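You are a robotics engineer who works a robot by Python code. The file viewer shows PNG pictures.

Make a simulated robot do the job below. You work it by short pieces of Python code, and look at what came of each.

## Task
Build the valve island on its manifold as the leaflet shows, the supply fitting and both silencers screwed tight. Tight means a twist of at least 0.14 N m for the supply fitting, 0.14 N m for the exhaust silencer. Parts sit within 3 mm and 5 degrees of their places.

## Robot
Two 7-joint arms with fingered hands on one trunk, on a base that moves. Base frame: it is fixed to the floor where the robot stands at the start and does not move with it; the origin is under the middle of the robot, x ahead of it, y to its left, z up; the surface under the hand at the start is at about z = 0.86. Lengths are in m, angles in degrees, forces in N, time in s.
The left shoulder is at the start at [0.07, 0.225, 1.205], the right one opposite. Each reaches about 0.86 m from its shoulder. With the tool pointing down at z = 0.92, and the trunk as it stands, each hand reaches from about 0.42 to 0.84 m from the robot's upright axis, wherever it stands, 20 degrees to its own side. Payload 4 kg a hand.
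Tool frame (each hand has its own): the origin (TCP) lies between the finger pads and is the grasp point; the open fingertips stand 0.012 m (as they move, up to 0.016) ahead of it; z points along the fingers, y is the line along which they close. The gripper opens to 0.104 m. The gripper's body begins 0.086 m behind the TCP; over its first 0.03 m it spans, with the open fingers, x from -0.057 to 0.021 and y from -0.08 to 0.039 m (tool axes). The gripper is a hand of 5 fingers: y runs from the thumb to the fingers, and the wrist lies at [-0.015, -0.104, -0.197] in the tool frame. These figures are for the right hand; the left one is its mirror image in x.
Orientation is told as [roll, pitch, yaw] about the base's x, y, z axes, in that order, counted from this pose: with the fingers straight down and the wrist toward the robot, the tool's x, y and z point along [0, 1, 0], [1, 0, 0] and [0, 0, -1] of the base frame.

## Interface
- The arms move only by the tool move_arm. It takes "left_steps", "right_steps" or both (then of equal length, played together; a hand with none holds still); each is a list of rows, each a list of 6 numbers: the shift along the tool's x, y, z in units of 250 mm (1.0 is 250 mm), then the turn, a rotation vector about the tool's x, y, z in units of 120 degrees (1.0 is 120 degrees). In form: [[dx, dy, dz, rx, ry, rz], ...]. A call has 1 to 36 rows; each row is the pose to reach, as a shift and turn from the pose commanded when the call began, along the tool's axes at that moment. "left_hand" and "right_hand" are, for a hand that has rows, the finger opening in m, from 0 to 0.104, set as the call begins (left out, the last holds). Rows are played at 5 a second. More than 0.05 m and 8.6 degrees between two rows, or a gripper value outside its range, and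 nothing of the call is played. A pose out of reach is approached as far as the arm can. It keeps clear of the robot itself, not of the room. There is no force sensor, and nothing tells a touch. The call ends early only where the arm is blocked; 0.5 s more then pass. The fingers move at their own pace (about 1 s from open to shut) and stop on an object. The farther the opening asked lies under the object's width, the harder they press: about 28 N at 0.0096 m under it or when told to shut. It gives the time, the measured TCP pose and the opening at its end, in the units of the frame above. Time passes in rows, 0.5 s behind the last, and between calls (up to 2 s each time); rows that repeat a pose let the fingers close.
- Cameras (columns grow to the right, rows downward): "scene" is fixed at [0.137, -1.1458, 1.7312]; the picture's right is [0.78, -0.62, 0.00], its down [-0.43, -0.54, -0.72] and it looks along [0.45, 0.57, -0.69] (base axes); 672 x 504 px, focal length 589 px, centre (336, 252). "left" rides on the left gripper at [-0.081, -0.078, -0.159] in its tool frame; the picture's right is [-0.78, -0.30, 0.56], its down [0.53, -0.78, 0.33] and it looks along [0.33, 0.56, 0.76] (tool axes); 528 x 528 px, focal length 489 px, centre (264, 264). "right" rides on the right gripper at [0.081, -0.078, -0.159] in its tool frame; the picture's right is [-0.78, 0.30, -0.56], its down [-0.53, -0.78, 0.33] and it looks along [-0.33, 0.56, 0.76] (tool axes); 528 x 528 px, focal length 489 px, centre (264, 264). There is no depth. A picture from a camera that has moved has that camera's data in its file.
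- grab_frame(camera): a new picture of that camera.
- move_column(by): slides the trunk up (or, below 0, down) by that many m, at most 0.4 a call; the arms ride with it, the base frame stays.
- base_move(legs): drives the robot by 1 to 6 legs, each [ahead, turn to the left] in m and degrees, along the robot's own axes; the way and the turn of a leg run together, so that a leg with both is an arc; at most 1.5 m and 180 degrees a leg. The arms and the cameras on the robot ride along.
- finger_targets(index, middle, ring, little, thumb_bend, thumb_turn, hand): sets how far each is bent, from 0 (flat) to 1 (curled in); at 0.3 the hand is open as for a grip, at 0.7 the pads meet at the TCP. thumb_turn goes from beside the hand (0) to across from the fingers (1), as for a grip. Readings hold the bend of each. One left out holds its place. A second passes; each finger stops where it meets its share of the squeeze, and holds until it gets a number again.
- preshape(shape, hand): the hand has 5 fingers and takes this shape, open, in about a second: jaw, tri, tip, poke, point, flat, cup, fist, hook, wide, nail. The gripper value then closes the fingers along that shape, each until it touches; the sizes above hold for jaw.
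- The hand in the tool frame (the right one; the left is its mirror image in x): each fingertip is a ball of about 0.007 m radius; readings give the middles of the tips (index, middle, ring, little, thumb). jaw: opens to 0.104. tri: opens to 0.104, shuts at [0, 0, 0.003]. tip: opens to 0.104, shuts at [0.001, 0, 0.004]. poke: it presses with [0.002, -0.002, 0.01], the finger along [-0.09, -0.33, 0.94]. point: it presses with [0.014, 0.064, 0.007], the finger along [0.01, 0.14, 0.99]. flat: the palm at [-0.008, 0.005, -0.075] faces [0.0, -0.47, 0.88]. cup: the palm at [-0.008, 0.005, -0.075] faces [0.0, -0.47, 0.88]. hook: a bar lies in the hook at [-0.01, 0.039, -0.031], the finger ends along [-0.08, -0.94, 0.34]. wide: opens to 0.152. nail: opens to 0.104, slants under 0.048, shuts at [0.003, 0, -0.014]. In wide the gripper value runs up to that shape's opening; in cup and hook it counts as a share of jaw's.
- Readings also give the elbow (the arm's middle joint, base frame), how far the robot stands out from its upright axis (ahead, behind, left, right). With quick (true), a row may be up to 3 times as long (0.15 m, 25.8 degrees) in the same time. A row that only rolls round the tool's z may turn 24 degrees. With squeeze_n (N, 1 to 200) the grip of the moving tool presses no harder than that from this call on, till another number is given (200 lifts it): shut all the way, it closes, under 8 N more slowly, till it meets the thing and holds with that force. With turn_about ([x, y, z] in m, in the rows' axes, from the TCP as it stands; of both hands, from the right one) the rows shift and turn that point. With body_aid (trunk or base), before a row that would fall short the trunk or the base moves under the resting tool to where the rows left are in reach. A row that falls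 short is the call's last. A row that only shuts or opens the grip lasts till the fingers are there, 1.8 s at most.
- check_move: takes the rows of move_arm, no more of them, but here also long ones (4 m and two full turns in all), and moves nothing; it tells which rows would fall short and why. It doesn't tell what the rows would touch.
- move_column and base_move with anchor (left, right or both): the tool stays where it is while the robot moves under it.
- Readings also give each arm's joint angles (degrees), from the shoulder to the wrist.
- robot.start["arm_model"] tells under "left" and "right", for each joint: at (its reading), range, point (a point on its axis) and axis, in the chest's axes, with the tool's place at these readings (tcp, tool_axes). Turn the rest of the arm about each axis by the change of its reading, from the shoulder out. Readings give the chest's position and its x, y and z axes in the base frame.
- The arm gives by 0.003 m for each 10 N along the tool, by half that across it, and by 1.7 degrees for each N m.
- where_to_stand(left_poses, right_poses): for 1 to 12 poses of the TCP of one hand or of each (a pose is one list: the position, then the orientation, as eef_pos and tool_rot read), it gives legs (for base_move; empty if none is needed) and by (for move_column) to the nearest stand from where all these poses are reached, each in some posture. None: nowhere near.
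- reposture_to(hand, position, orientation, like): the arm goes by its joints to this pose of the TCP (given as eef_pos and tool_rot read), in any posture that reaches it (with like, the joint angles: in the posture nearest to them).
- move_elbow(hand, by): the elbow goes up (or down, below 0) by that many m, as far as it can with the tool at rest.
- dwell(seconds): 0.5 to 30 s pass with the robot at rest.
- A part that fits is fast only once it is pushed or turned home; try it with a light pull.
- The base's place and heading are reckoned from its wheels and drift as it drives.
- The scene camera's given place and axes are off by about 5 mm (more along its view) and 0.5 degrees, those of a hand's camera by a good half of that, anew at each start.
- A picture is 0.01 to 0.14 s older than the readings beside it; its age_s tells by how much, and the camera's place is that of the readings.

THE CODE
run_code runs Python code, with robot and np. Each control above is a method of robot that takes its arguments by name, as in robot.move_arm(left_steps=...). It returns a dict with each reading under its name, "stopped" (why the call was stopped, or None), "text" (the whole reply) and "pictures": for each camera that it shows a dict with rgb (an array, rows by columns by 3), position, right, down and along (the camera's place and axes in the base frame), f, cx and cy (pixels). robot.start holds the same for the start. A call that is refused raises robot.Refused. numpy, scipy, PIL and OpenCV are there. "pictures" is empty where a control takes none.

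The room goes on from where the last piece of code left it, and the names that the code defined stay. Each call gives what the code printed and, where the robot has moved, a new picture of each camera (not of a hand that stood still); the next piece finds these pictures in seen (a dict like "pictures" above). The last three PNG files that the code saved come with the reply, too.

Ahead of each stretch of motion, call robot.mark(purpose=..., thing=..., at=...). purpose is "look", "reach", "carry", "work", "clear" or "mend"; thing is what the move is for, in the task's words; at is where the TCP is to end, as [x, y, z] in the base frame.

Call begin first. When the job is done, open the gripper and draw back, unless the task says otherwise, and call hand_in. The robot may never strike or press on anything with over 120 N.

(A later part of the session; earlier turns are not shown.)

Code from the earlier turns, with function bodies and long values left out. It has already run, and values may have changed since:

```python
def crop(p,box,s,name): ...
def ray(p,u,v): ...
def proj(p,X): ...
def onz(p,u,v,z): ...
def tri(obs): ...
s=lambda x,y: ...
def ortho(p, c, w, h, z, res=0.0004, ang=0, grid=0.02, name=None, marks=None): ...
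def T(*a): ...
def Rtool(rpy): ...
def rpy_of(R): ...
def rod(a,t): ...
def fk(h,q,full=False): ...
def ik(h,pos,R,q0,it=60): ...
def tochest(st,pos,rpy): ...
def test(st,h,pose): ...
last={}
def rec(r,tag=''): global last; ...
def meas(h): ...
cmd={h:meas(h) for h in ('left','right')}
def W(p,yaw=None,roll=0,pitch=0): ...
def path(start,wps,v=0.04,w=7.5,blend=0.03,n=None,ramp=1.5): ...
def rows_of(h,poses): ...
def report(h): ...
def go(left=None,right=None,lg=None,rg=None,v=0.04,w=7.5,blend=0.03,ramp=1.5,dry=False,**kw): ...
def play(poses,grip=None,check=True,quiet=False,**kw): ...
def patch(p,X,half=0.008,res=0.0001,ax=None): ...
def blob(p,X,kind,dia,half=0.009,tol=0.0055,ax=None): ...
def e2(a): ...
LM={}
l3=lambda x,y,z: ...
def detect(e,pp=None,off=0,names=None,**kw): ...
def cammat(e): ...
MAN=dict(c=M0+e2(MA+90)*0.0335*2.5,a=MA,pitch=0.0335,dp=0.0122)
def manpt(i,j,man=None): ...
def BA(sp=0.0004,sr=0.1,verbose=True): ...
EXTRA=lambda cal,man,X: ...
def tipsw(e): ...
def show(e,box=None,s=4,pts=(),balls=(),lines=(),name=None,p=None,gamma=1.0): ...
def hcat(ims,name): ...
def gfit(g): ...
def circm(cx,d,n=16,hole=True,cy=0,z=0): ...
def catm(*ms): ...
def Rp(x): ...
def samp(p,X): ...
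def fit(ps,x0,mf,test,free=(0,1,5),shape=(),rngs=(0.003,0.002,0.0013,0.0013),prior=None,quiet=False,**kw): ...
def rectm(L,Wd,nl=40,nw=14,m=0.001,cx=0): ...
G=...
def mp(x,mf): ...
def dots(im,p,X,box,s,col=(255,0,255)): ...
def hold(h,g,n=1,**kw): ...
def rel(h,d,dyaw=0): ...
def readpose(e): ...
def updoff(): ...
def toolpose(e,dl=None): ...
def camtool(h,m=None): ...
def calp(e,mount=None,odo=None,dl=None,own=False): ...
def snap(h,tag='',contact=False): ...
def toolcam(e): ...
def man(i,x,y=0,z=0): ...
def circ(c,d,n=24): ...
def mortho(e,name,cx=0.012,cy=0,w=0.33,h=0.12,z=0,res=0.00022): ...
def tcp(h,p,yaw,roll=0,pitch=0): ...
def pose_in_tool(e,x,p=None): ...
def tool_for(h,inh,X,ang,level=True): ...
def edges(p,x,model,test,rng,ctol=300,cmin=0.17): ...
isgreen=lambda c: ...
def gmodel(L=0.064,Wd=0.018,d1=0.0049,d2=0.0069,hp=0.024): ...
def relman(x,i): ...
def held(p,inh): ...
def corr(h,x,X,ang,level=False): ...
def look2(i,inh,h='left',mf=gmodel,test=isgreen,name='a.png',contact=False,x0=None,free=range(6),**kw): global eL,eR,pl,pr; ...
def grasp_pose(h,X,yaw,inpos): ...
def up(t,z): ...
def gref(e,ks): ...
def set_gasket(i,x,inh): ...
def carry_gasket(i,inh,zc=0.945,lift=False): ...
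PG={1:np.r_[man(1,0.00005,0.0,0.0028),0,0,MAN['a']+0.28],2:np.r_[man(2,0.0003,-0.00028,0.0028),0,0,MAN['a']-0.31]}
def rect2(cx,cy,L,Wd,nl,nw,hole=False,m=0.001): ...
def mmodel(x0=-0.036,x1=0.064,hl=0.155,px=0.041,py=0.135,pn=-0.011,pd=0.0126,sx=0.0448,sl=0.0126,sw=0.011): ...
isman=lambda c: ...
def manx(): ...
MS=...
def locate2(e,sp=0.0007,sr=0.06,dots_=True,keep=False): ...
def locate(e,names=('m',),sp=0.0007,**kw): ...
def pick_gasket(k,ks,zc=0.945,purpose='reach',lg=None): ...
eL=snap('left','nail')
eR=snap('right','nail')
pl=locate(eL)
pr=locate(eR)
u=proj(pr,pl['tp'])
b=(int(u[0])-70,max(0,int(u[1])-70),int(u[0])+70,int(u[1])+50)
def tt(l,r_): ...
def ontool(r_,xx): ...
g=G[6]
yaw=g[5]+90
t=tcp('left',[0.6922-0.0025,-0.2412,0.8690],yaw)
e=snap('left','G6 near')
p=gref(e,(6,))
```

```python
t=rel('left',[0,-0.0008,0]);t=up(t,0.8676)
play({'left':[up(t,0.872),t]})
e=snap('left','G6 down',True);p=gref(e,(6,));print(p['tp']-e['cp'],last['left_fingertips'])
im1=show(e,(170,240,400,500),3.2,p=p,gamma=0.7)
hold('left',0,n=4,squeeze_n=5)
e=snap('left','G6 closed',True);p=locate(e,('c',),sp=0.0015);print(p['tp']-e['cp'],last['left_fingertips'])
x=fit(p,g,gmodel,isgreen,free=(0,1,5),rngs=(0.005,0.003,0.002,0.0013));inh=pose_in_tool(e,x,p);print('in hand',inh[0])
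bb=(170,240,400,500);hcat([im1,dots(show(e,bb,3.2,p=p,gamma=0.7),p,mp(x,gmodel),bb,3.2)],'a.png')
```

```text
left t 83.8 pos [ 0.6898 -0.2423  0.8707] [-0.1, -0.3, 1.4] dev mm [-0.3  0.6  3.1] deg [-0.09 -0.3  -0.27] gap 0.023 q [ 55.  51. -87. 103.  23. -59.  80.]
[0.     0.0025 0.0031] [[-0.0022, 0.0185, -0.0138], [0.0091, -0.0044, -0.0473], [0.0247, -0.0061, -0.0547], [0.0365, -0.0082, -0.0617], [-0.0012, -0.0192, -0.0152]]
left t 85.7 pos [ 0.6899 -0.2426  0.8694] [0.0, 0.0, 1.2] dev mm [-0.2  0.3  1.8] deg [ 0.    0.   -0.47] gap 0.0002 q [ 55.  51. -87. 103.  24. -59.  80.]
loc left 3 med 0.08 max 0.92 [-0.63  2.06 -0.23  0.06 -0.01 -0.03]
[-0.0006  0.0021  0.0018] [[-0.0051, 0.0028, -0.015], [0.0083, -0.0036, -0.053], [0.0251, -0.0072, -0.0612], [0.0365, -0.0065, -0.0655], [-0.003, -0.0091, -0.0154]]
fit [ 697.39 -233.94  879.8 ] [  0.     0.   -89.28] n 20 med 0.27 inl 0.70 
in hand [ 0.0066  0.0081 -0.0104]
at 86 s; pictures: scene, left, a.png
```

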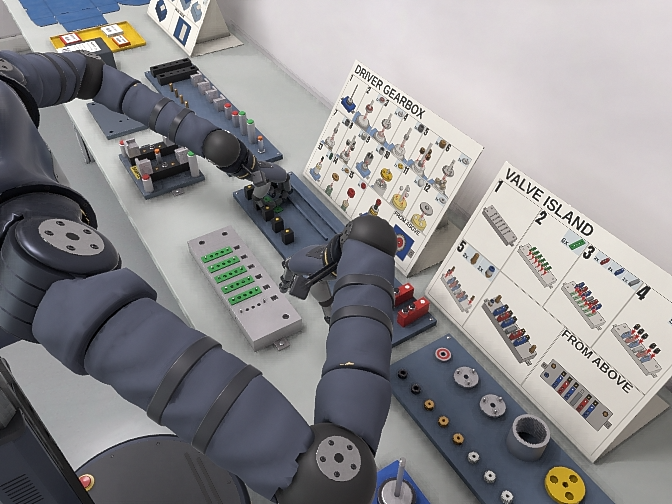

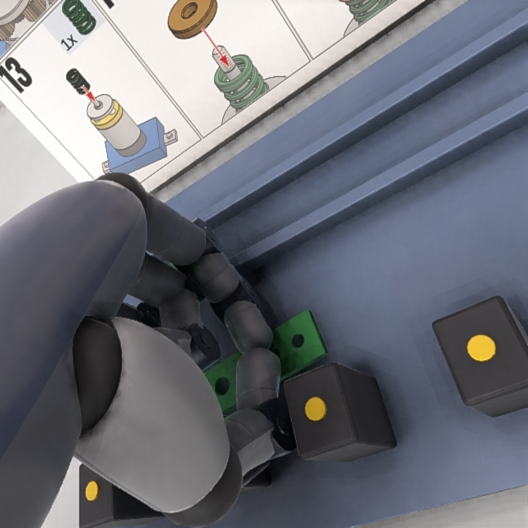

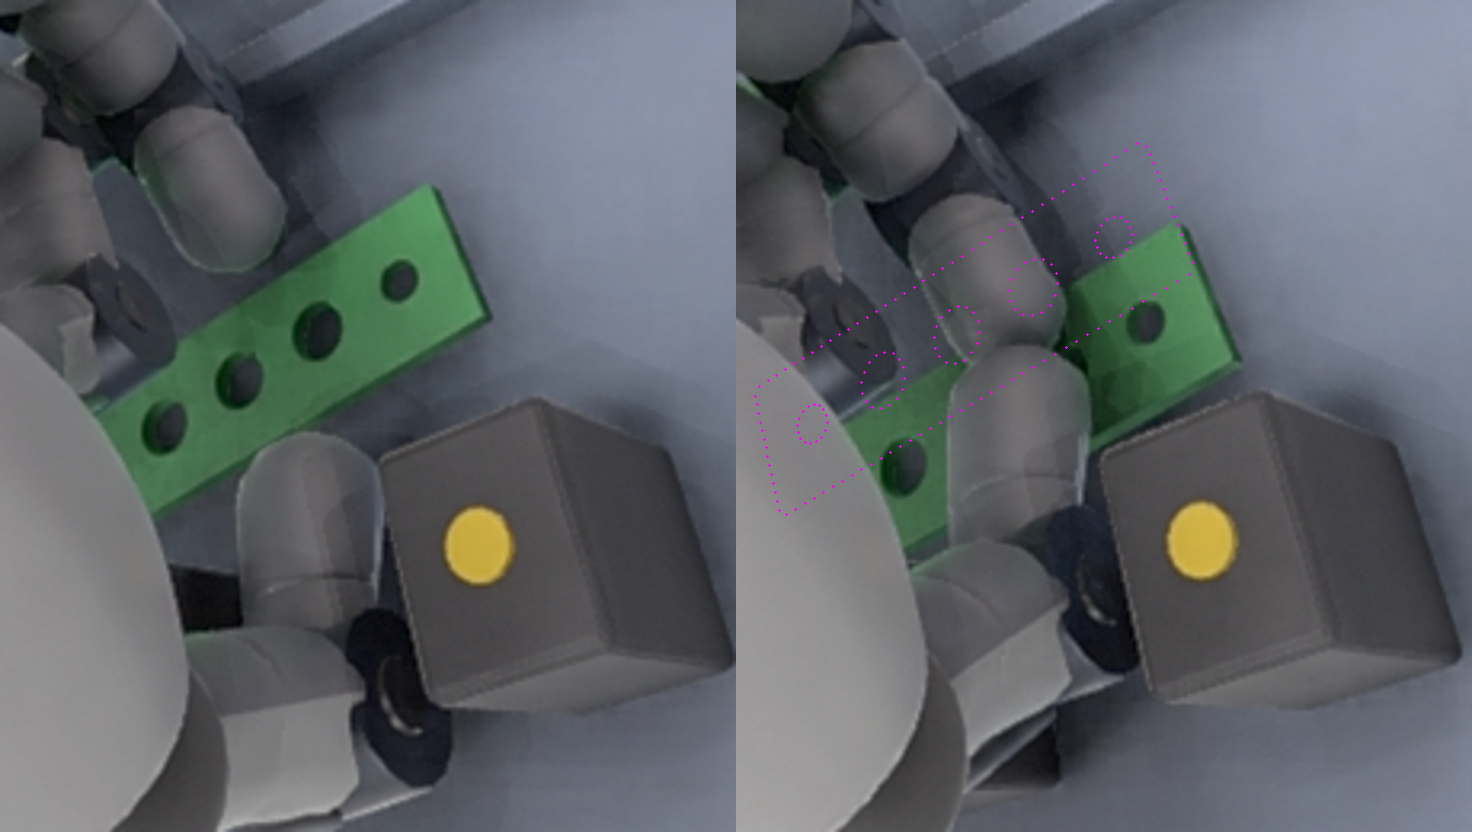

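```python
robot.mark(purpose='mend',thing='gasket',at=[0.685,-0.2425,0.867])
t=rel('left',[-0.003,0,0.0065])
play({'left':[rel('left',[0,0,0.0065])]})
play({'left':[t,t]},{'left':0.024})
e=snap('left','G6 reopen');p=locate(e,('c',));print(p['tp']-e['cp'],last['left_fingertips'])
x=fit(p,g+[-0.006,0,0,0,0,0],gmodel,isgreen,free=(0,1,5),rngs=(0.004,0.003,0.002,0.0013))
dots(show(e,bb,4.5,p=p,gamma=0.7),p,mp(x,gmodel),bb,4.5).save('a.png')
for n in ('c1','c2','c3','c4'):
    r_=blob(p,LM[n][0],'yellow',0.007);print(n,None if r_ is None else (r_[1]-LM[n][0])*1e3)
```

```text
left t 86.4 pos [ 0.6901 -0.242   0.8746] [0.0, 0.0, 1.2] dev mm [0.  0.9 0.5] deg [ 0.    0.   -0.47] gap 0.0001 q [ 56.  52. -87. 104.  24. -60.  79.]
left t 87.3 pos [ 0.6871 -0.2433  0.8751] [0.0, 0.0, 1.2] dev mm [ 0.  -0.4  1. ] deg [ 0.    0.   -0.47] gap 0.0233 q [ 55.  52. -87. 104.  24. -60.  79.]
loc left 2 med 0.02 max 0.02 [ 0.14  1.52 -0.05 -0.01  0.    0.  ]
[-0.0001  0.0021  0.0009] [[-0.0028, 0.0187, -0.0139], [0.0086, -0.0042, -0.0489], [0.0255, -0.0073, -0.056], [0.037, -0.0089, -0.0623], [-0.0023, -0.0198, -0.0138]]
fit [ 685.26 -234.36  879.8 ] [  0.     0.   -89.03] n 134 med 0.19 inl 0.91 
c1 None
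c2 None
c3 [ 0.0044 -0.0014 -0.    ]
c4 [-0.0031 -0.0025 -0.    ]
at 87 s; pictures: scene, left, a.png
```

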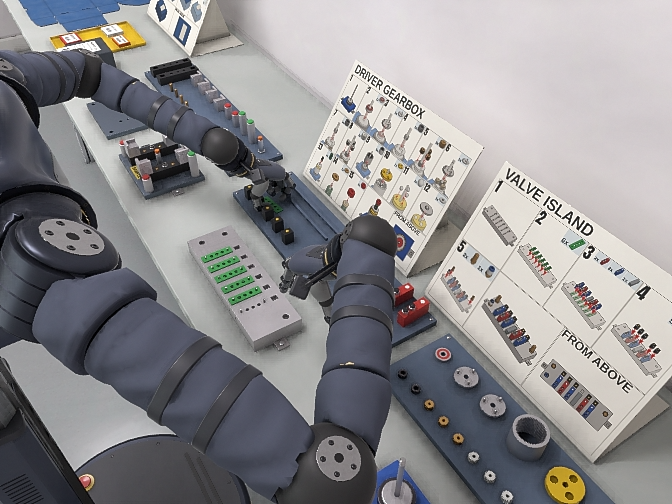

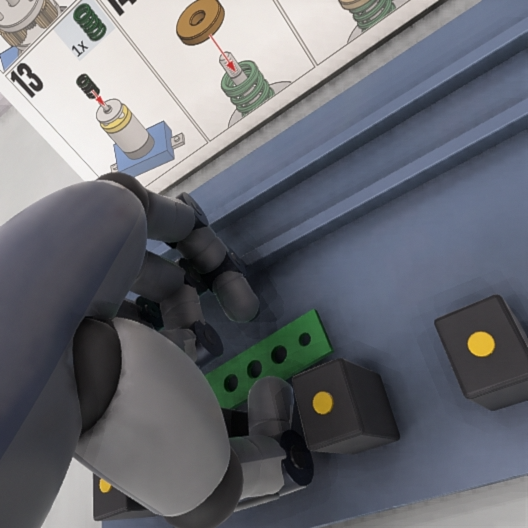

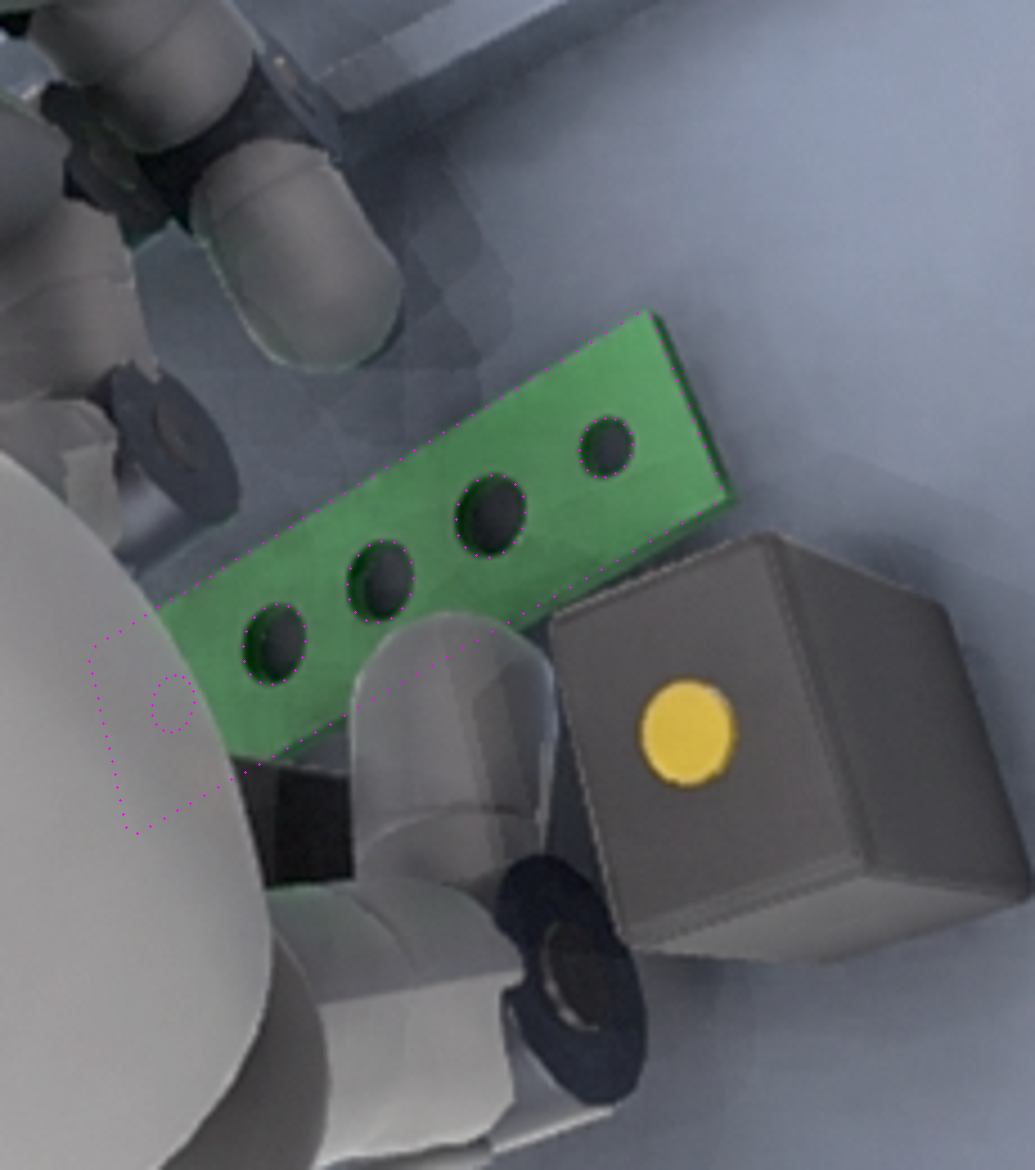

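```python
print('thumb MCP',ontool((738,-171),-0.001),ontool((678,-111),-0.001))
G[6]=x.copy();g=G[6]
t=W([0.6853,-0.2428,0.8652],1.5,0,-1.5)
play({'left':[up(t,0.872),up(t,0.8675),t]})
e=snap('left','G6 down',True);p=locate(e,('c',),sp=0.0015);print(p['tp'],p['tp']-e['cp'],last['left_fingertips'])
im1=show(e,bb,3.2,p=p,gamma=0.7)
hold('left',0,n=4,squeeze_n=5)
e=snap('left','G6 closed',True);p=locate(e,('c',),sp=0.0015);print(p['tp'],p['tp']-e['cp'],last['left_fingertips'])
x=fit(p,g,gmodel,isgreen,free=(0,1,5),rngs=(0.004,0.003,0.002,0.0013));inh=pose_in_tool(e,x,p);print('in hand',inh[0])
hcat([im1,dots(show(e,bb,3.2,p=p,gamma=0.7),p,mp(x,gmodel),bb,3.2)],'a.png')
```

```text
thumb MCP [ -1.  -48.  -55.8] [ -1.  -47.7 -48.8]
left t 88.1 pos [ 0.6846 -0.242   0.8681] [0.1, -1.5, 1.2] dev mm [-0.7  0.8  2.9] deg [ 0.1  0.  -0.3] gap 0.0238 q [ 54.  52. -87. 104.  20. -60.  81.]
loc left 3 med 0.52 max 1.53 [-0.2   0.78  0.06  0.07 -0.01 -0.11]
[ 0.6846 -0.2409  0.868 ] [-0.0007  0.0019  0.0028] [[-0.0028, 0.0187, -0.0139], [0.0092, -0.0035, -0.047], [0.0255, -0.0073, -0.056], [0.037, -0.0089, -0.0623], [-0.0018, -0.0197, -0.0153]]
left t 89.4 pos [ 0.6846 -0.2415  0.868 ] [0.1, -1.5, 1.2] dev mm [-0.7  1.3  2.8] deg [ 0.1  0.  -0.3] gap 0.0128 q [ 54.  52. -87. 104.  21. -60.  81.]
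loc left 2 med 0.00 max 0.00 [-0.33  0.73 -0.57 -0.   -0.    0.  ]
[ 0.6844 -0.2404  0.8673] [-0.0009  0.0024  0.0021] [[-0.0036, 0.0124, -0.0142], [0.0085, -0.0025, -0.0506], [0.0246, -0.007, -0.0597], [0.0363, -0.0079, -0.0653], [-0.0027, -0.0164, -0.0142]]
fit [ 682.83 -234.46  879.8 ] [  0.     0.   -91.03] n 85 med 0.22 inl 0.87 
in hand [ 0.006  -0.0012 -0.0125]
at 89 s; pictures: scene, left, a.png
```

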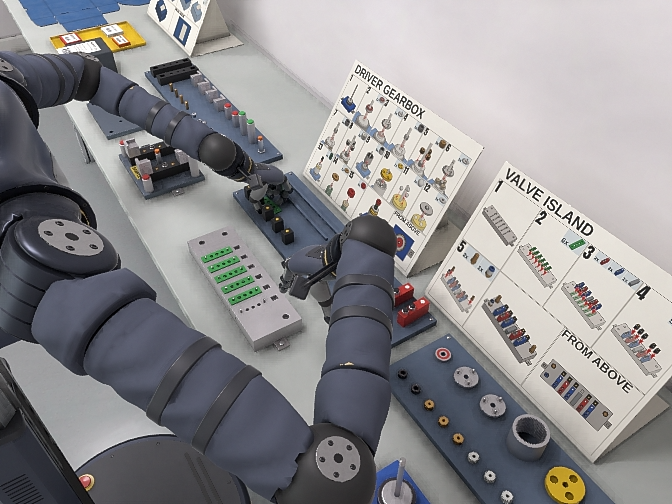

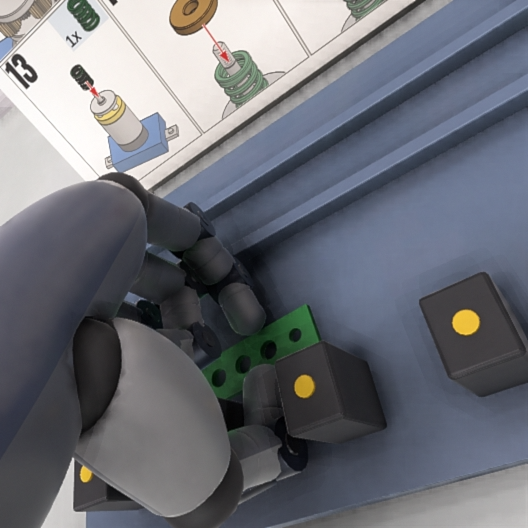

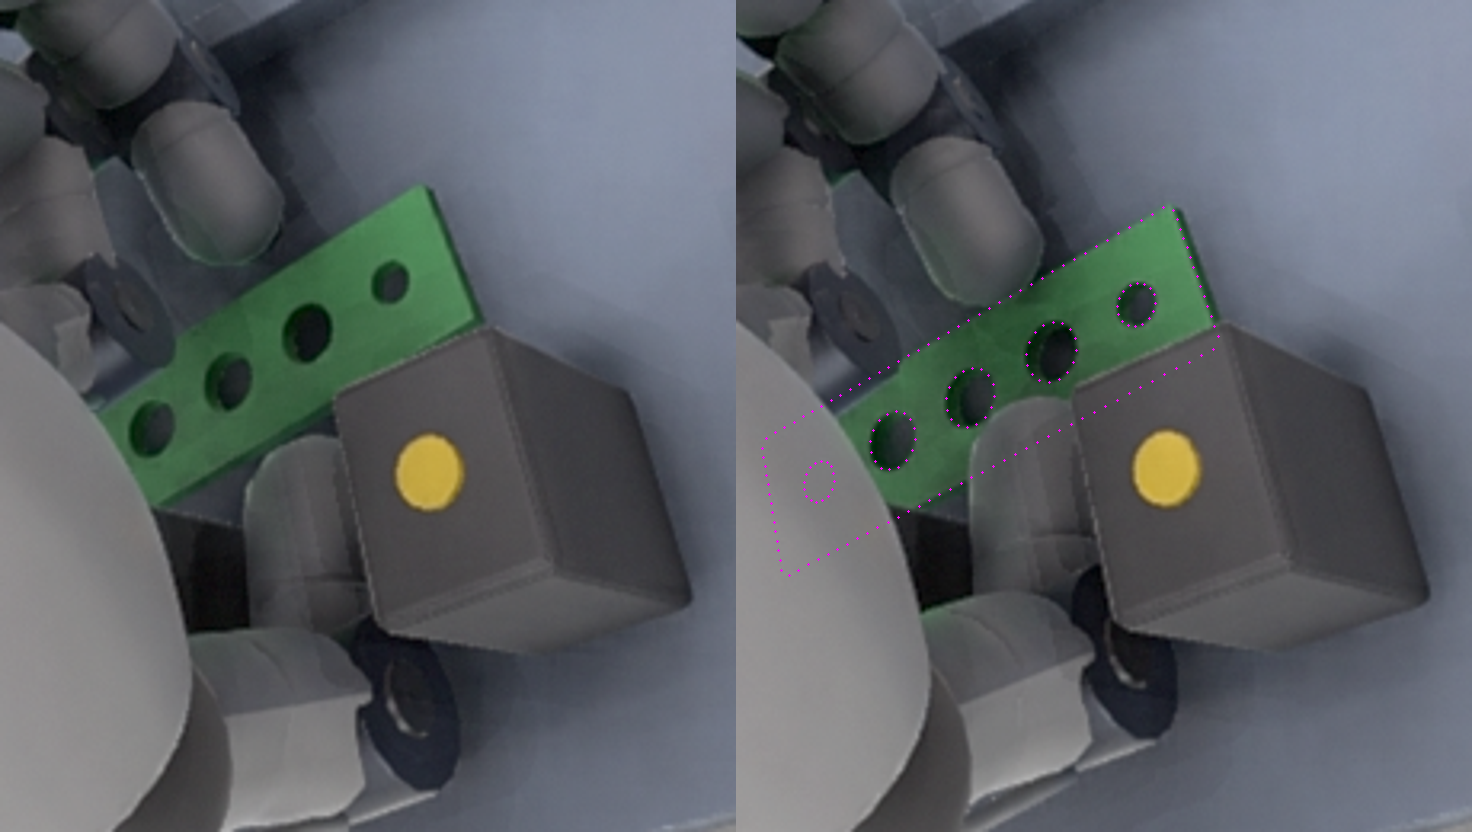

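```python
robot.mark(purpose='carry',thing='gasket',at=[0.48,-0.485,0.893])
go(left=[up(cmd['left'],0.918)],v=0.008,ramp=1.0)
e=snap('left','G6 lifted');p=locate(e,('c',));print(last['left_fingertips'])
x=fit(p,held(p,inh),gmodel,isgreen,free=range(6),prior=[0.003,0.003,0.001,4,4,3],rngs=(0.004,0.003,0.002,0.0013));print(pose_in_tool(e,x,p)[0])
dots(show(e,bb,4.5,p=p,gamma=0.7),p,mp(x,gmodel),bb,4.5).save('a.png')
```

```text
left t 91.4 pos [ 0.6844 -0.2407  0.9178] [0.1, -1.4, 1.4] dev mm [-0.9  2.1 -0.2] deg [ 0.1  0.1 -0.1] gap 0.0123 q [ 59.  55. -86. 110.  27. -64.  79.]
loc left 2 med 0.02 max 0.02 [-0.2   1.5  -0.03  0.   -0.   -0.02]
[[-0.0027, 0.0129, -0.0129], [0.0088, -0.0016, -0.0573], [0.0247, -0.0046, -0.0636], [0.0357, -0.0054, -0.0695], [-0.0027, -0.0164, -0.0142]]
fit [ 682.2  -234.88  932.23] [ -0.7    2.43 -90.51] n 117 med 0.28 inl 0.68 
[ 0.0054 -0.0021 -0.0136]
at 91 s; pictures: scene, left, a.png
```

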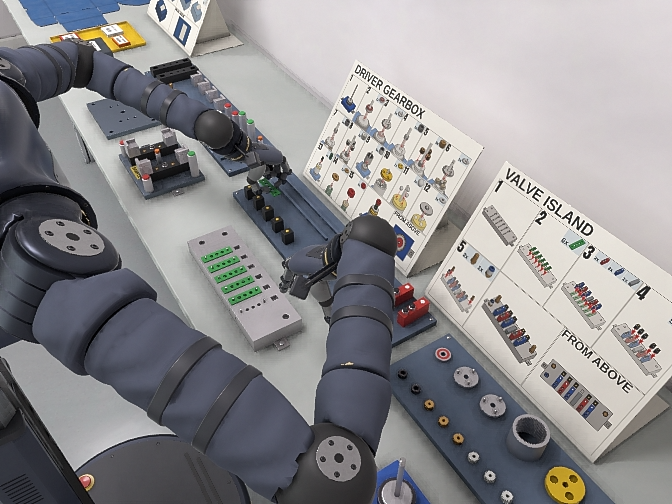

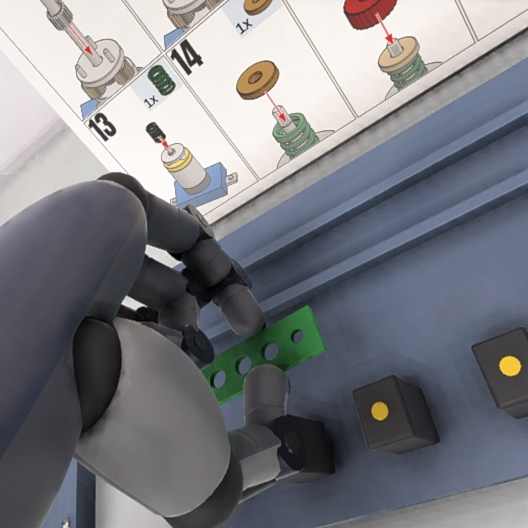

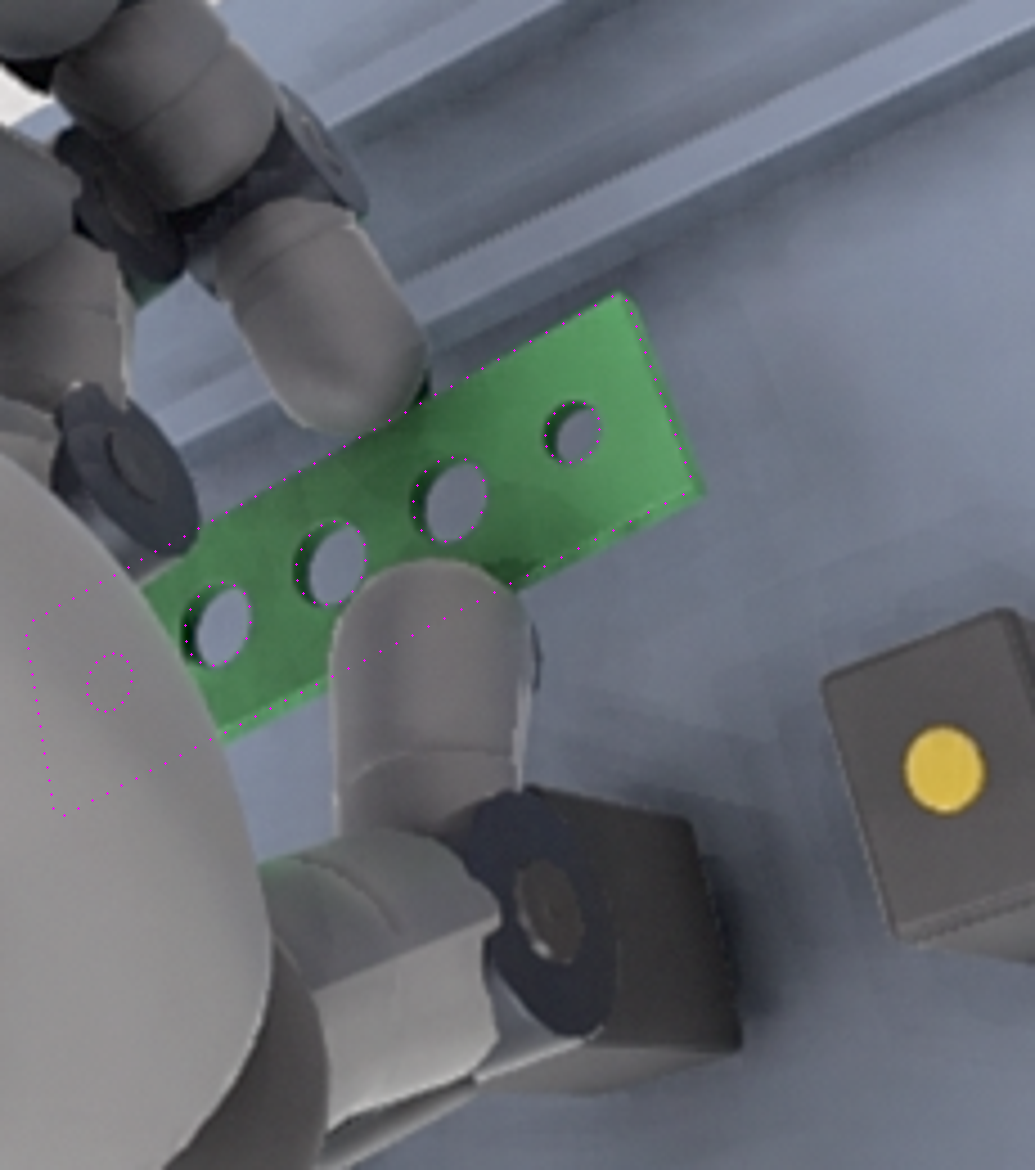

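```python
inh=(inh[0]+[-0.0003,-0.0004,0],inh[1]@np.diag([-1.,-1,1]))
t=tool_for('left',inh,man(6,0,0,0.017),MAN['a'],True);print(t[0],rpy_of(t[1]))
go(left=[up(t,0.922),t],blend=0.02,v=0.025,w=6.5)
x=look2(6,inh);inh=pose_in_tool(eL,x,pl);print(inh[0])
```

```text
[ 0.4721 -0.4874  0.8988] [  0.09    -1.4326 -93.5834]
left t 95.4 pos [ 0.4706 -0.4866  0.899 ] [0.1, -1.5, -93.4] dev mm [-1.5  0.8  0.2] deg [-0.07 -0.01  0.18] gap 0.0123 q [  73.   30. -112.  115.   56.  -32.    9.]
loc2 left 18 med 0.64 0 [-0.46 -0.25  0.12 -0.02  0.    0.04]
loc2 right 109 med 0.08 0 [ 0.29  0.71 -0.47  0.03  0.   -0.04]
fit [ 477.04 -485.26  912.14] [-0.21 -5.28 -4.42] n 166 med 0.26 inl 0.77 
rel [-0.47 -0.32 17.02 -0.21 -5.28  1.46]
[ 0.0062 -0.0013 -0.0124]
at 95 s; pictures: scene, left, a.png
```

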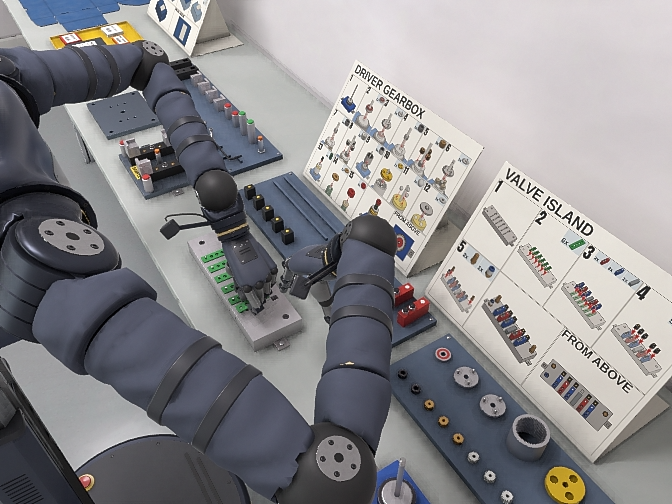

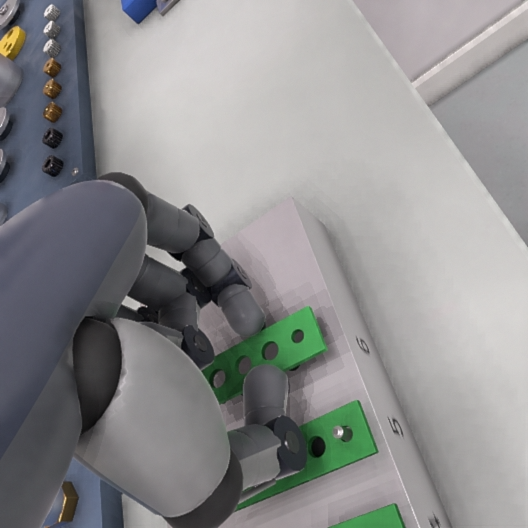

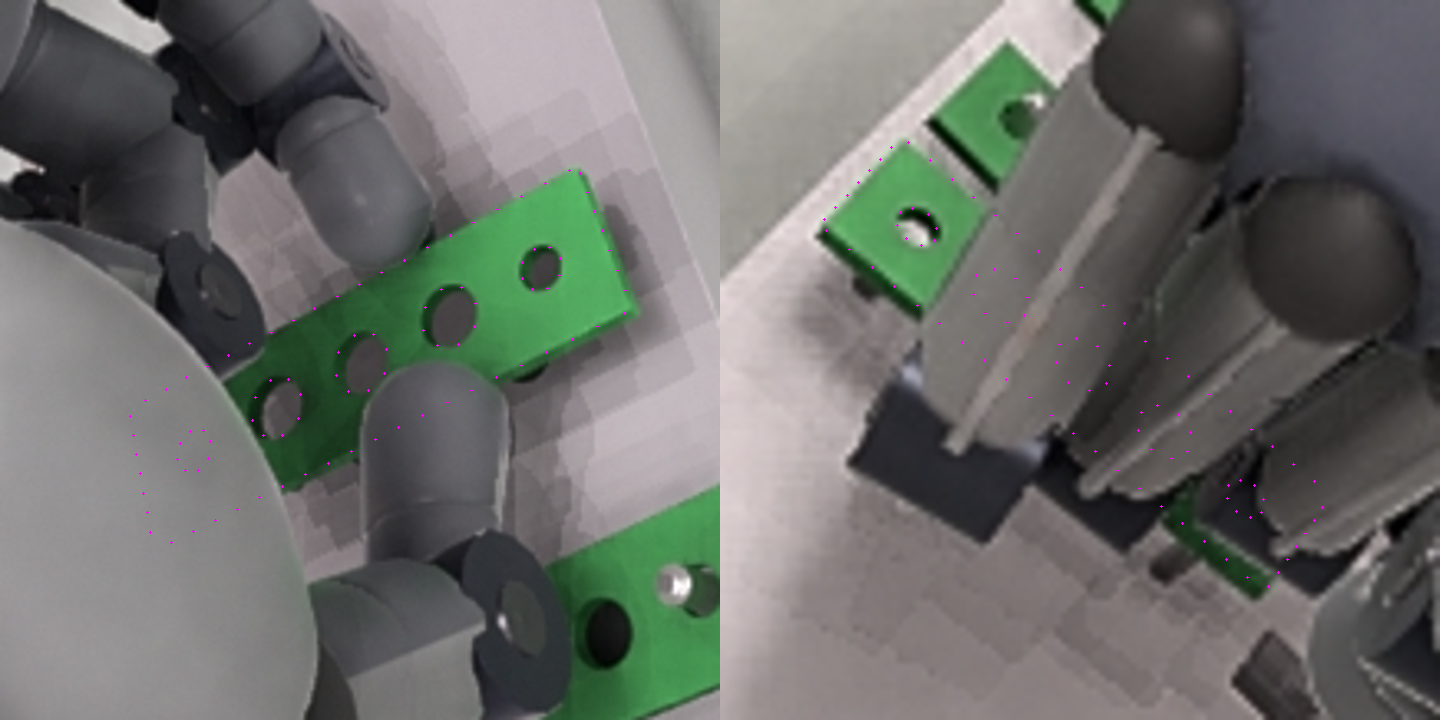

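```python
def pinlines():
    ls=[]
    for i in range(1,7):
        for s_ in (-1,1): ls+=[circ(man(i,s_*0.024),0.004),circ(man(i,s_*0.024,0,0.0085),0.002)]
    return ls
def boxl(x,L,Wd,H,cx=0):
    c=np.array([[-L/2+cx,-Wd/2,0],[L/2+cx,-Wd/2,0],[L/2+cx,Wd/2,0],[-L/2+cx,Wd/2,0],[-L/2+cx,-Wd/2,0]]);R=Rp(x)
    a=c@R.T+x[:3];b_=(c-[0,0,H])@R.T+x[:3];return [a,b_]+[[a[k],b_[k]] for k in range(4)]
br=(180,125,280,235);show(eR,br,11,p=pr,lines=boxl(x,0.064,0.018,0.0025)+pinlines(),gamma=0.7,name='a.png')
bl=(190,280,400,500);dots(show(eL,bl,5.5,p=pl,lines=boxl(x,0.064,0.018,0.0025)+pinlines(),gamma=0.7),pl,mp(manx(),lambda:mmodel(*MS)),bl,5.5).save('b.png')
for pt in (0,-2.5):
    y=x.copy();y[4]=pt;y=fit([pl,pr],y,gmodel,isgreen,free=(0,1,2,3,5));print(relman(y,6))
```

```text
fit [ 477.25 -486.38  909.98] [-0.44  0.   -7.02] n 160 med 0.29 inl 0.64 
[-0.14 -1.41 14.86 -0.44  0.   -1.13]
fit [ 477.26 -485.84  911.03] [-0.29 -2.5  -5.73] n 166 med 0.30 inl 0.64 
[-0.19 -0.87 15.91 -0.29 -2.5   0.16]
at 95 s; pictures: a.png, b.png
```

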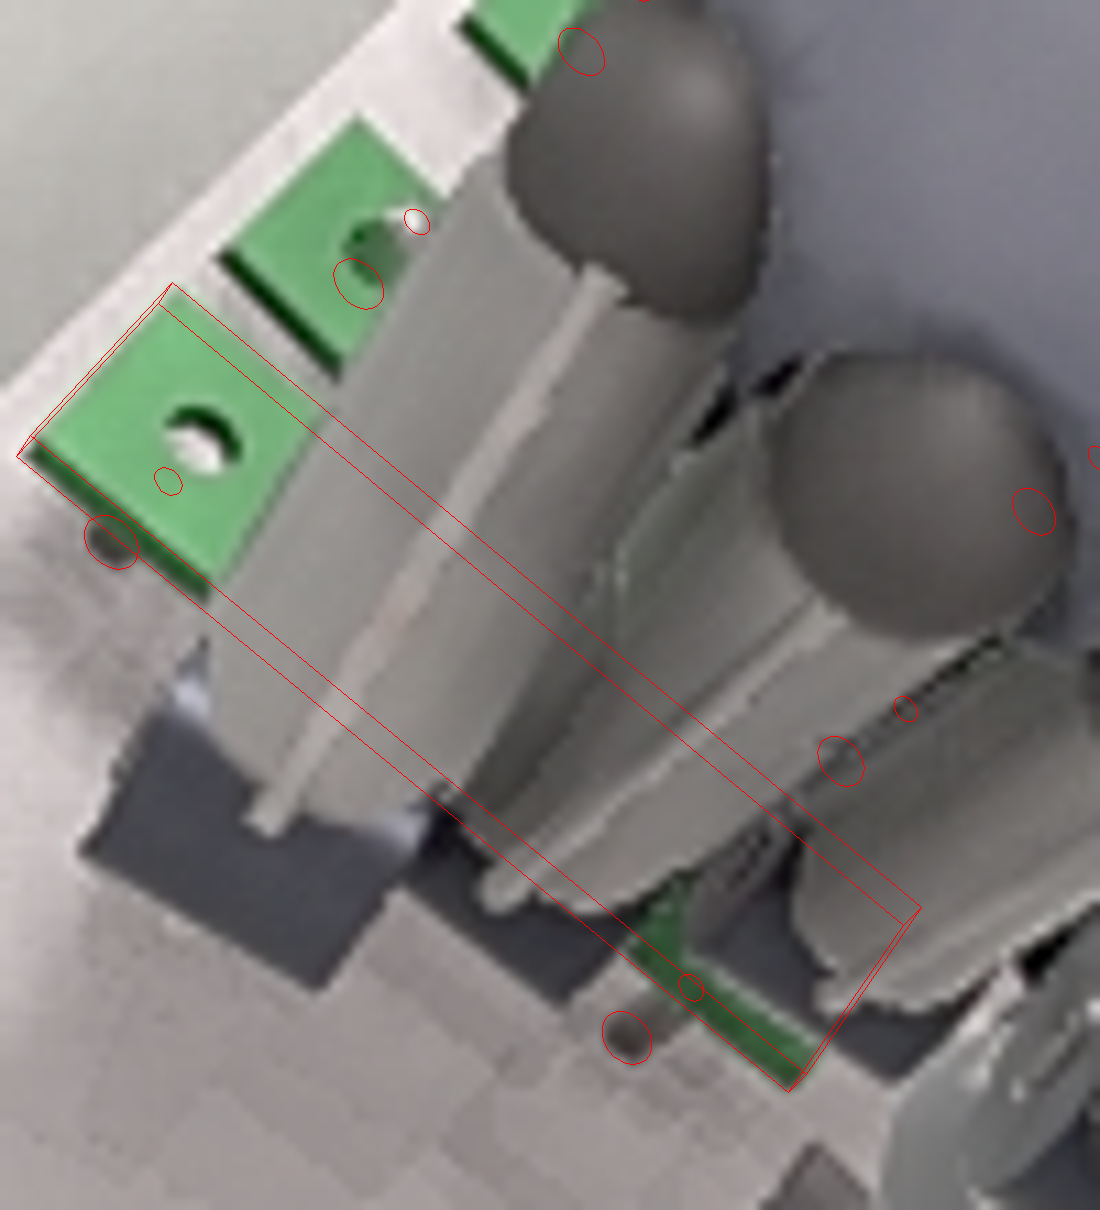

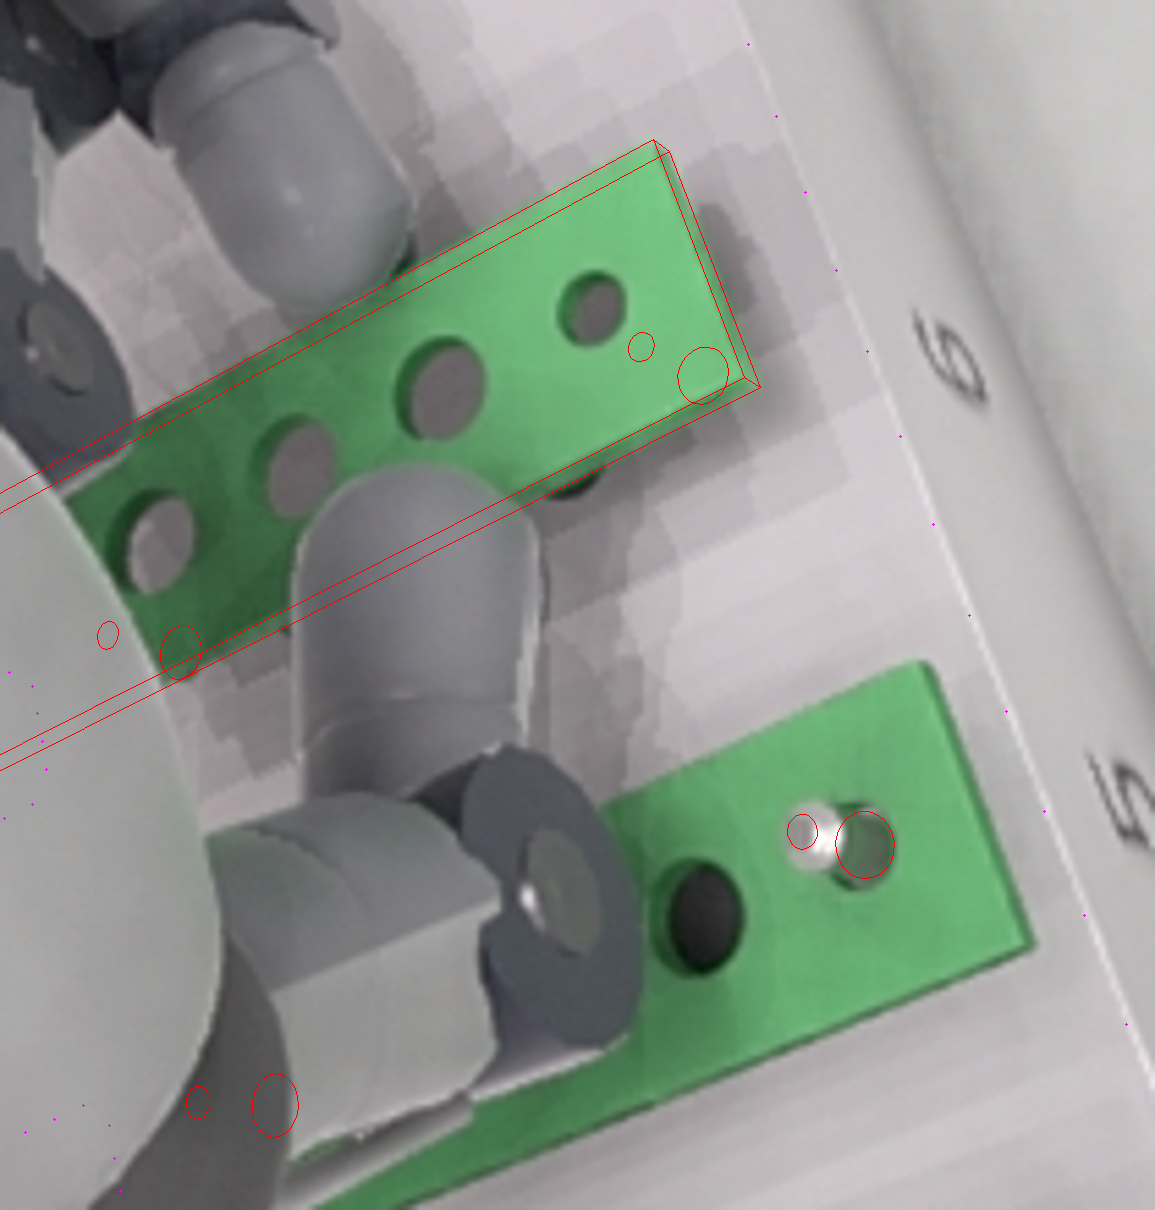

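```python
t1=corr('left',x,man(6,0,0,0.0135),MAN['a'],True);t2=corr('left',x,man(6,0,0,0.0075),MAN['a'],True)
play({'left':[t1,t1,corr('left',x,man(6,0,0,0.0105),MAN['a'],True),t2]})
x=look2(6,inh)
```

```text
left t 96.6 pos [ 0.4709 -0.4864  0.8912] [-5.3, -1.2, -95.0] dev mm [-0.5  0.4  1.4] deg [-0.05  0.12 -0.08] gap 0.0123 q [  76.   27. -116.  110.   73.  -27.   -2.]
loc2 left 20 med 0.42 0 [-0.77 -0.04  0.47 -0.01 -0.01  0.04]
loc2 right 110 med 0.09 0 [ 0.4   0.34 -0.48  0.04  0.01 -0.06]
fit [ 477.71 -485.04  902.71] [-0.25 -2.45 -5.77] n 168 med 0.31 inl 0.74 
rel [ 0.18 -0.03  7.59 -0.25 -2.45  0.12]
at 97 s; pictures: scene, left, a.png
```

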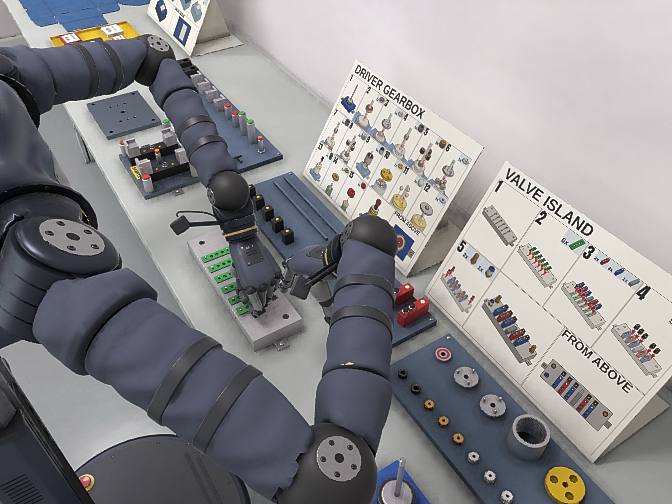

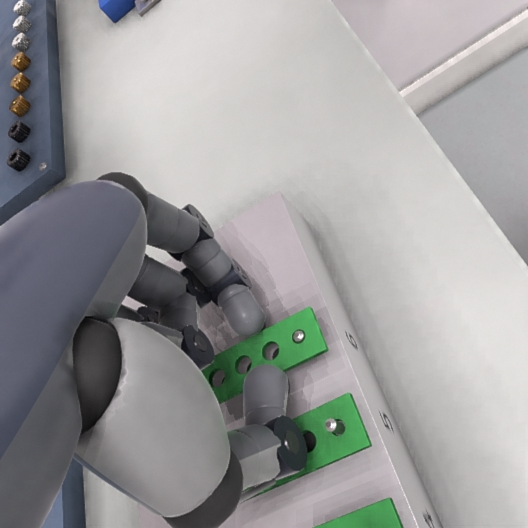

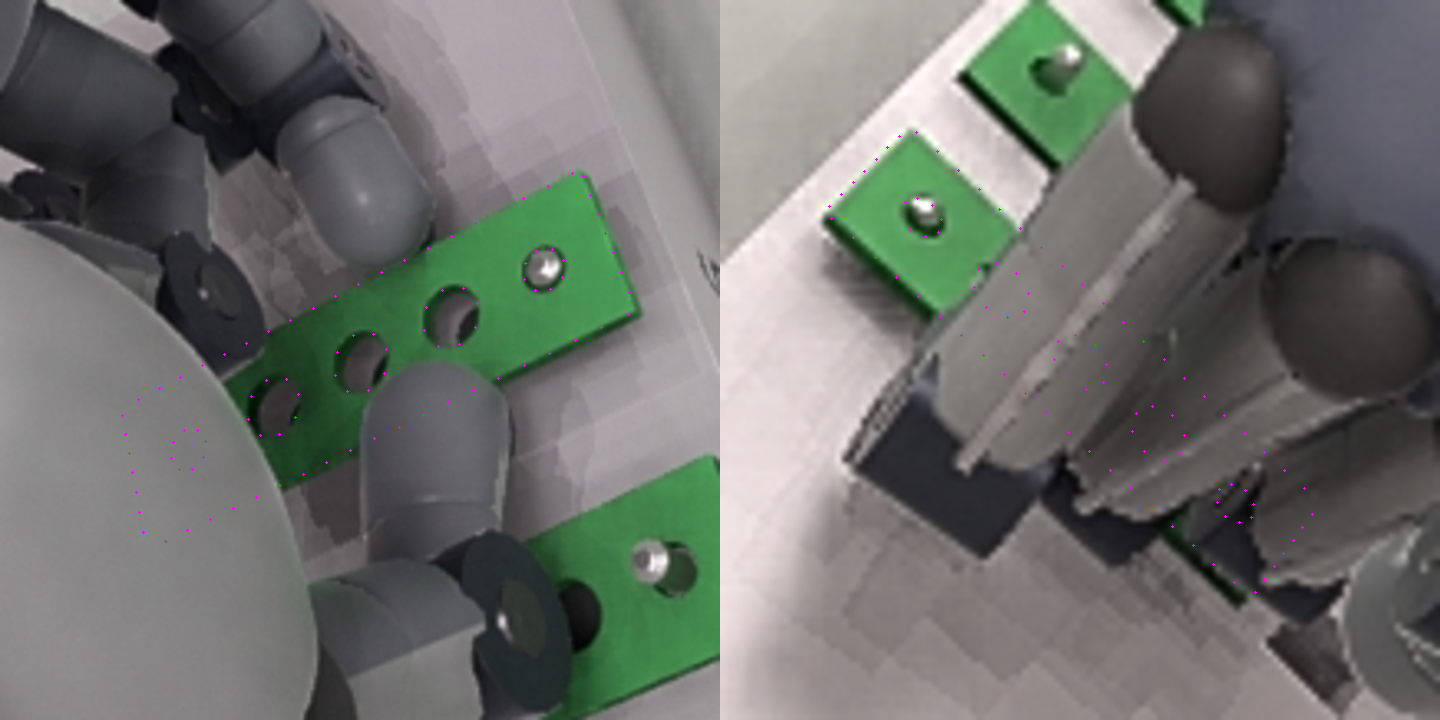

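```python
robot.mark(purpose='clear',thing='gasket',at=list(map(float,cmd['left'][0])))
hold('left',0.025)
x=look2(6,inh,x0=np.r_[man(6,0,0,0.0028),0,0,MAN['a']]);PG[6]=x
for zc in (1.299,1.38):
  st=(0.1318,-0.4249,-5.7,zc)
  for h in ('left','right'):
    for nm,pose in dict(S1=[*man(1,0,0,0.025),0,0,-6],S3=[*man(3,0,0,0.025),0,0,-6],S6=[*man(6,0,0,0.025),0,0,-6],S1up=[*man(1,0,0,0.07),0,0,-6],S6up=[*man(6,0,0,0.07),0,0,-6],S6r=[*man(6,0,0,0.025),0,0,174],b1=[0.712,-0.517,0.9,0,0,0],r2=[0.71,-0.675,0.9,0,0,-4],b3m=[0.647,-0.637,0.9,0,0,-90],b3p=[0.647,-0.637,0.9,0,0,90],blank=[0.7,-0.455,0.89,0,0,-35]).items():
        q,e_,m=test(st,h,pose);print(zc,h,nm,np.round(q),round(e_,4),round(m))
```

```text
left t 97.9 pos [ 0.4708 -0.4863  0.8914] [-5.2, -1.2, -95.0] dev mm [-0.6  0.5  1.6] deg [-0.05  0.02 -0.08] gap 0.0252 q [  76.   27. -116.  110.   73.  -27.   -2.]
loc2 left 23 med 0.35 0 [-0.93 -0.09  0.41 -0.01 -0.    0.04]
loc2 right 126 med 0.08 0 [ 0.29  0.39 -0.5   0.05 -0.   -0.05]
fit [ 477.24 -485.02  898.08] [ 0.8  -0.7  -5.41] n 181 med 0.20 inl 0.82 
rel [-0.29 -0.06  2.96  0.8  -0.7   0.48]
1.299 left S1 [ 39.  50. -84. 139.   6. -89.  86.] 0.0 5
1.299 left S3 [ 44.  35. -90. 134.   7. -99.  91.] 0.0 10
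1.299 left S6 [ -4.  -3. -50. 122. -32. -94.  38.] 0.0 20
1.299 left S1up [  10.   38.  -46.  144.    3. -100.   57.] 0.0039 0
1.299 left S6up [  78.    9. -110.  127.   35. -100.  121.] 0.0 15
1.299 left S6r [  69.    8.  -96.   84.  107.  -88. -105.] 0.0 27
1.299 left b1 [ 60.   8. -85.  78.  25. -77.  82.] 0.0 31
1.299 left r2 [ 61. -23. -81.  36.  22. -66.  73.] 0.0059 0
1.299 left b3m [ 62.  -2. -81.  57.  81. -51. -35.] 0.0 21
1.299 left b3p [  64.  -23.  -25.    3.  -16. -105.  145.] 0.2354 0
1.299 left blank [ 56.  26. -80.  89.  36. -54.  41.] 0.0 49
1.299 right S1 [  62.   -7. -104.  102.   26. -102.  111.] 0.0 13
1.299 right S3 [ -0.  -8. -55. 114. -34. -96.  44.] 0.0 15
1.299 right S6 [ -6.   3. -45. 129. -27. -93.  36.] 0.0 15
1.299 right S1up [  77.  -10. -107.  106.   42.  -99.  120.] 0.0 13
1.299 right S6up [  72.   21. -107.  134.   29. -102.  115.] 0.0 10
1.299 right S6r [  70.   17.  -97.   91.  106.  -88. -107.] 0.0 27
1.299 right b1 [ 58.  22. -81.  88.  27. -68.  67.] 0.0 45
1.299 right r2 [ 55.  42. -76.  92.  32. -58.  59.] 0.0 52
1.299 right b3m [  74.   19. -104.   82.   60. -102.  152.] 0.0 13
1.299 right b3p [ 54.  38. -67.  76.  99. -68. -72.] 0.0 47
1.299 right blank [ 62.   3. -90.  73.  27. -90. 105.] 0.0 25
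1.38 left S1 [ 27.  47. -83. 127.  -4. -78.  86.] 0.0 17
1.38 left S3 [ 28.  35. -84. 122.  -5. -87.  85.] 0.0 22
1.38 left S6 [ -3.   4. -54. 111. -29. -83.  51.] 0.0 27
1.38 left S1up [ 33.  49. -83. 134.   1. -84.  85.] 0.0 10
1.38 left S6up [ -3.   1. -52. 118. -30. -89.  44.] 0.0 24
1.38 left S6r [  59.    6.  -96.   74.   97.  -87. -113.] 0.0 28
1.38 left b1 [ 52.   4. -84.  65.  16. -67.  81.] 0.0 27
1.38 left r2 [ 55. -23. -74.   8.  11. -47.  71.] 0.1068 0
1.38 left b3m [ 55.  -8. -81.  40.  85. -45. -49.] 0.0 15
1.38 left b3p [  57.  -19.  -82.   19.   37. -104.  153.] 0.2704 4
1.38 left blank [ 49.  22. -81.  77.  31. -44.  40.] 0.0 45
1.38 right S1 [ 35.  -3. -91.  92.  -2. -96.  92.] 0.0 19
1.38 right S3 [  1.  -1. -59. 104. -31. -86.  56.] 0.0 22
1.38 right S6 [ -6.  11. -49. 118. -25. -81.  49.] 0.0 26
1.38 right S1up [  48.   -5.  -97.   98.   12. -102.  100.] 0.0 13
1.38 right S6up [ -6.   8. -47. 124. -26. -88.  43.] 0.0 20
1.38 right S6r [  60.   14.  -96.   81.   97.  -87. -113.] 0.0 28
1.38 right b1 [ 50.  18. -81.  76.  19. -58.  67.] 0.0 41
1.38 right r2 [ 48.  37. -77.  81.  25. -49.  61.] 0.0 60
1.38 right b3m [  23.  -10.  -17.   70.  -39. -102.   98.] 0.0 13
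1.38 right b3p [ 48.  32. -66.  63.  97. -64. -82.] 0.0 51
1.38 right blank [ 51.  -1. -84.  60.  15. -81. 101.] 0.0 22
at 98 s; pictures: scene, left, a.png
```

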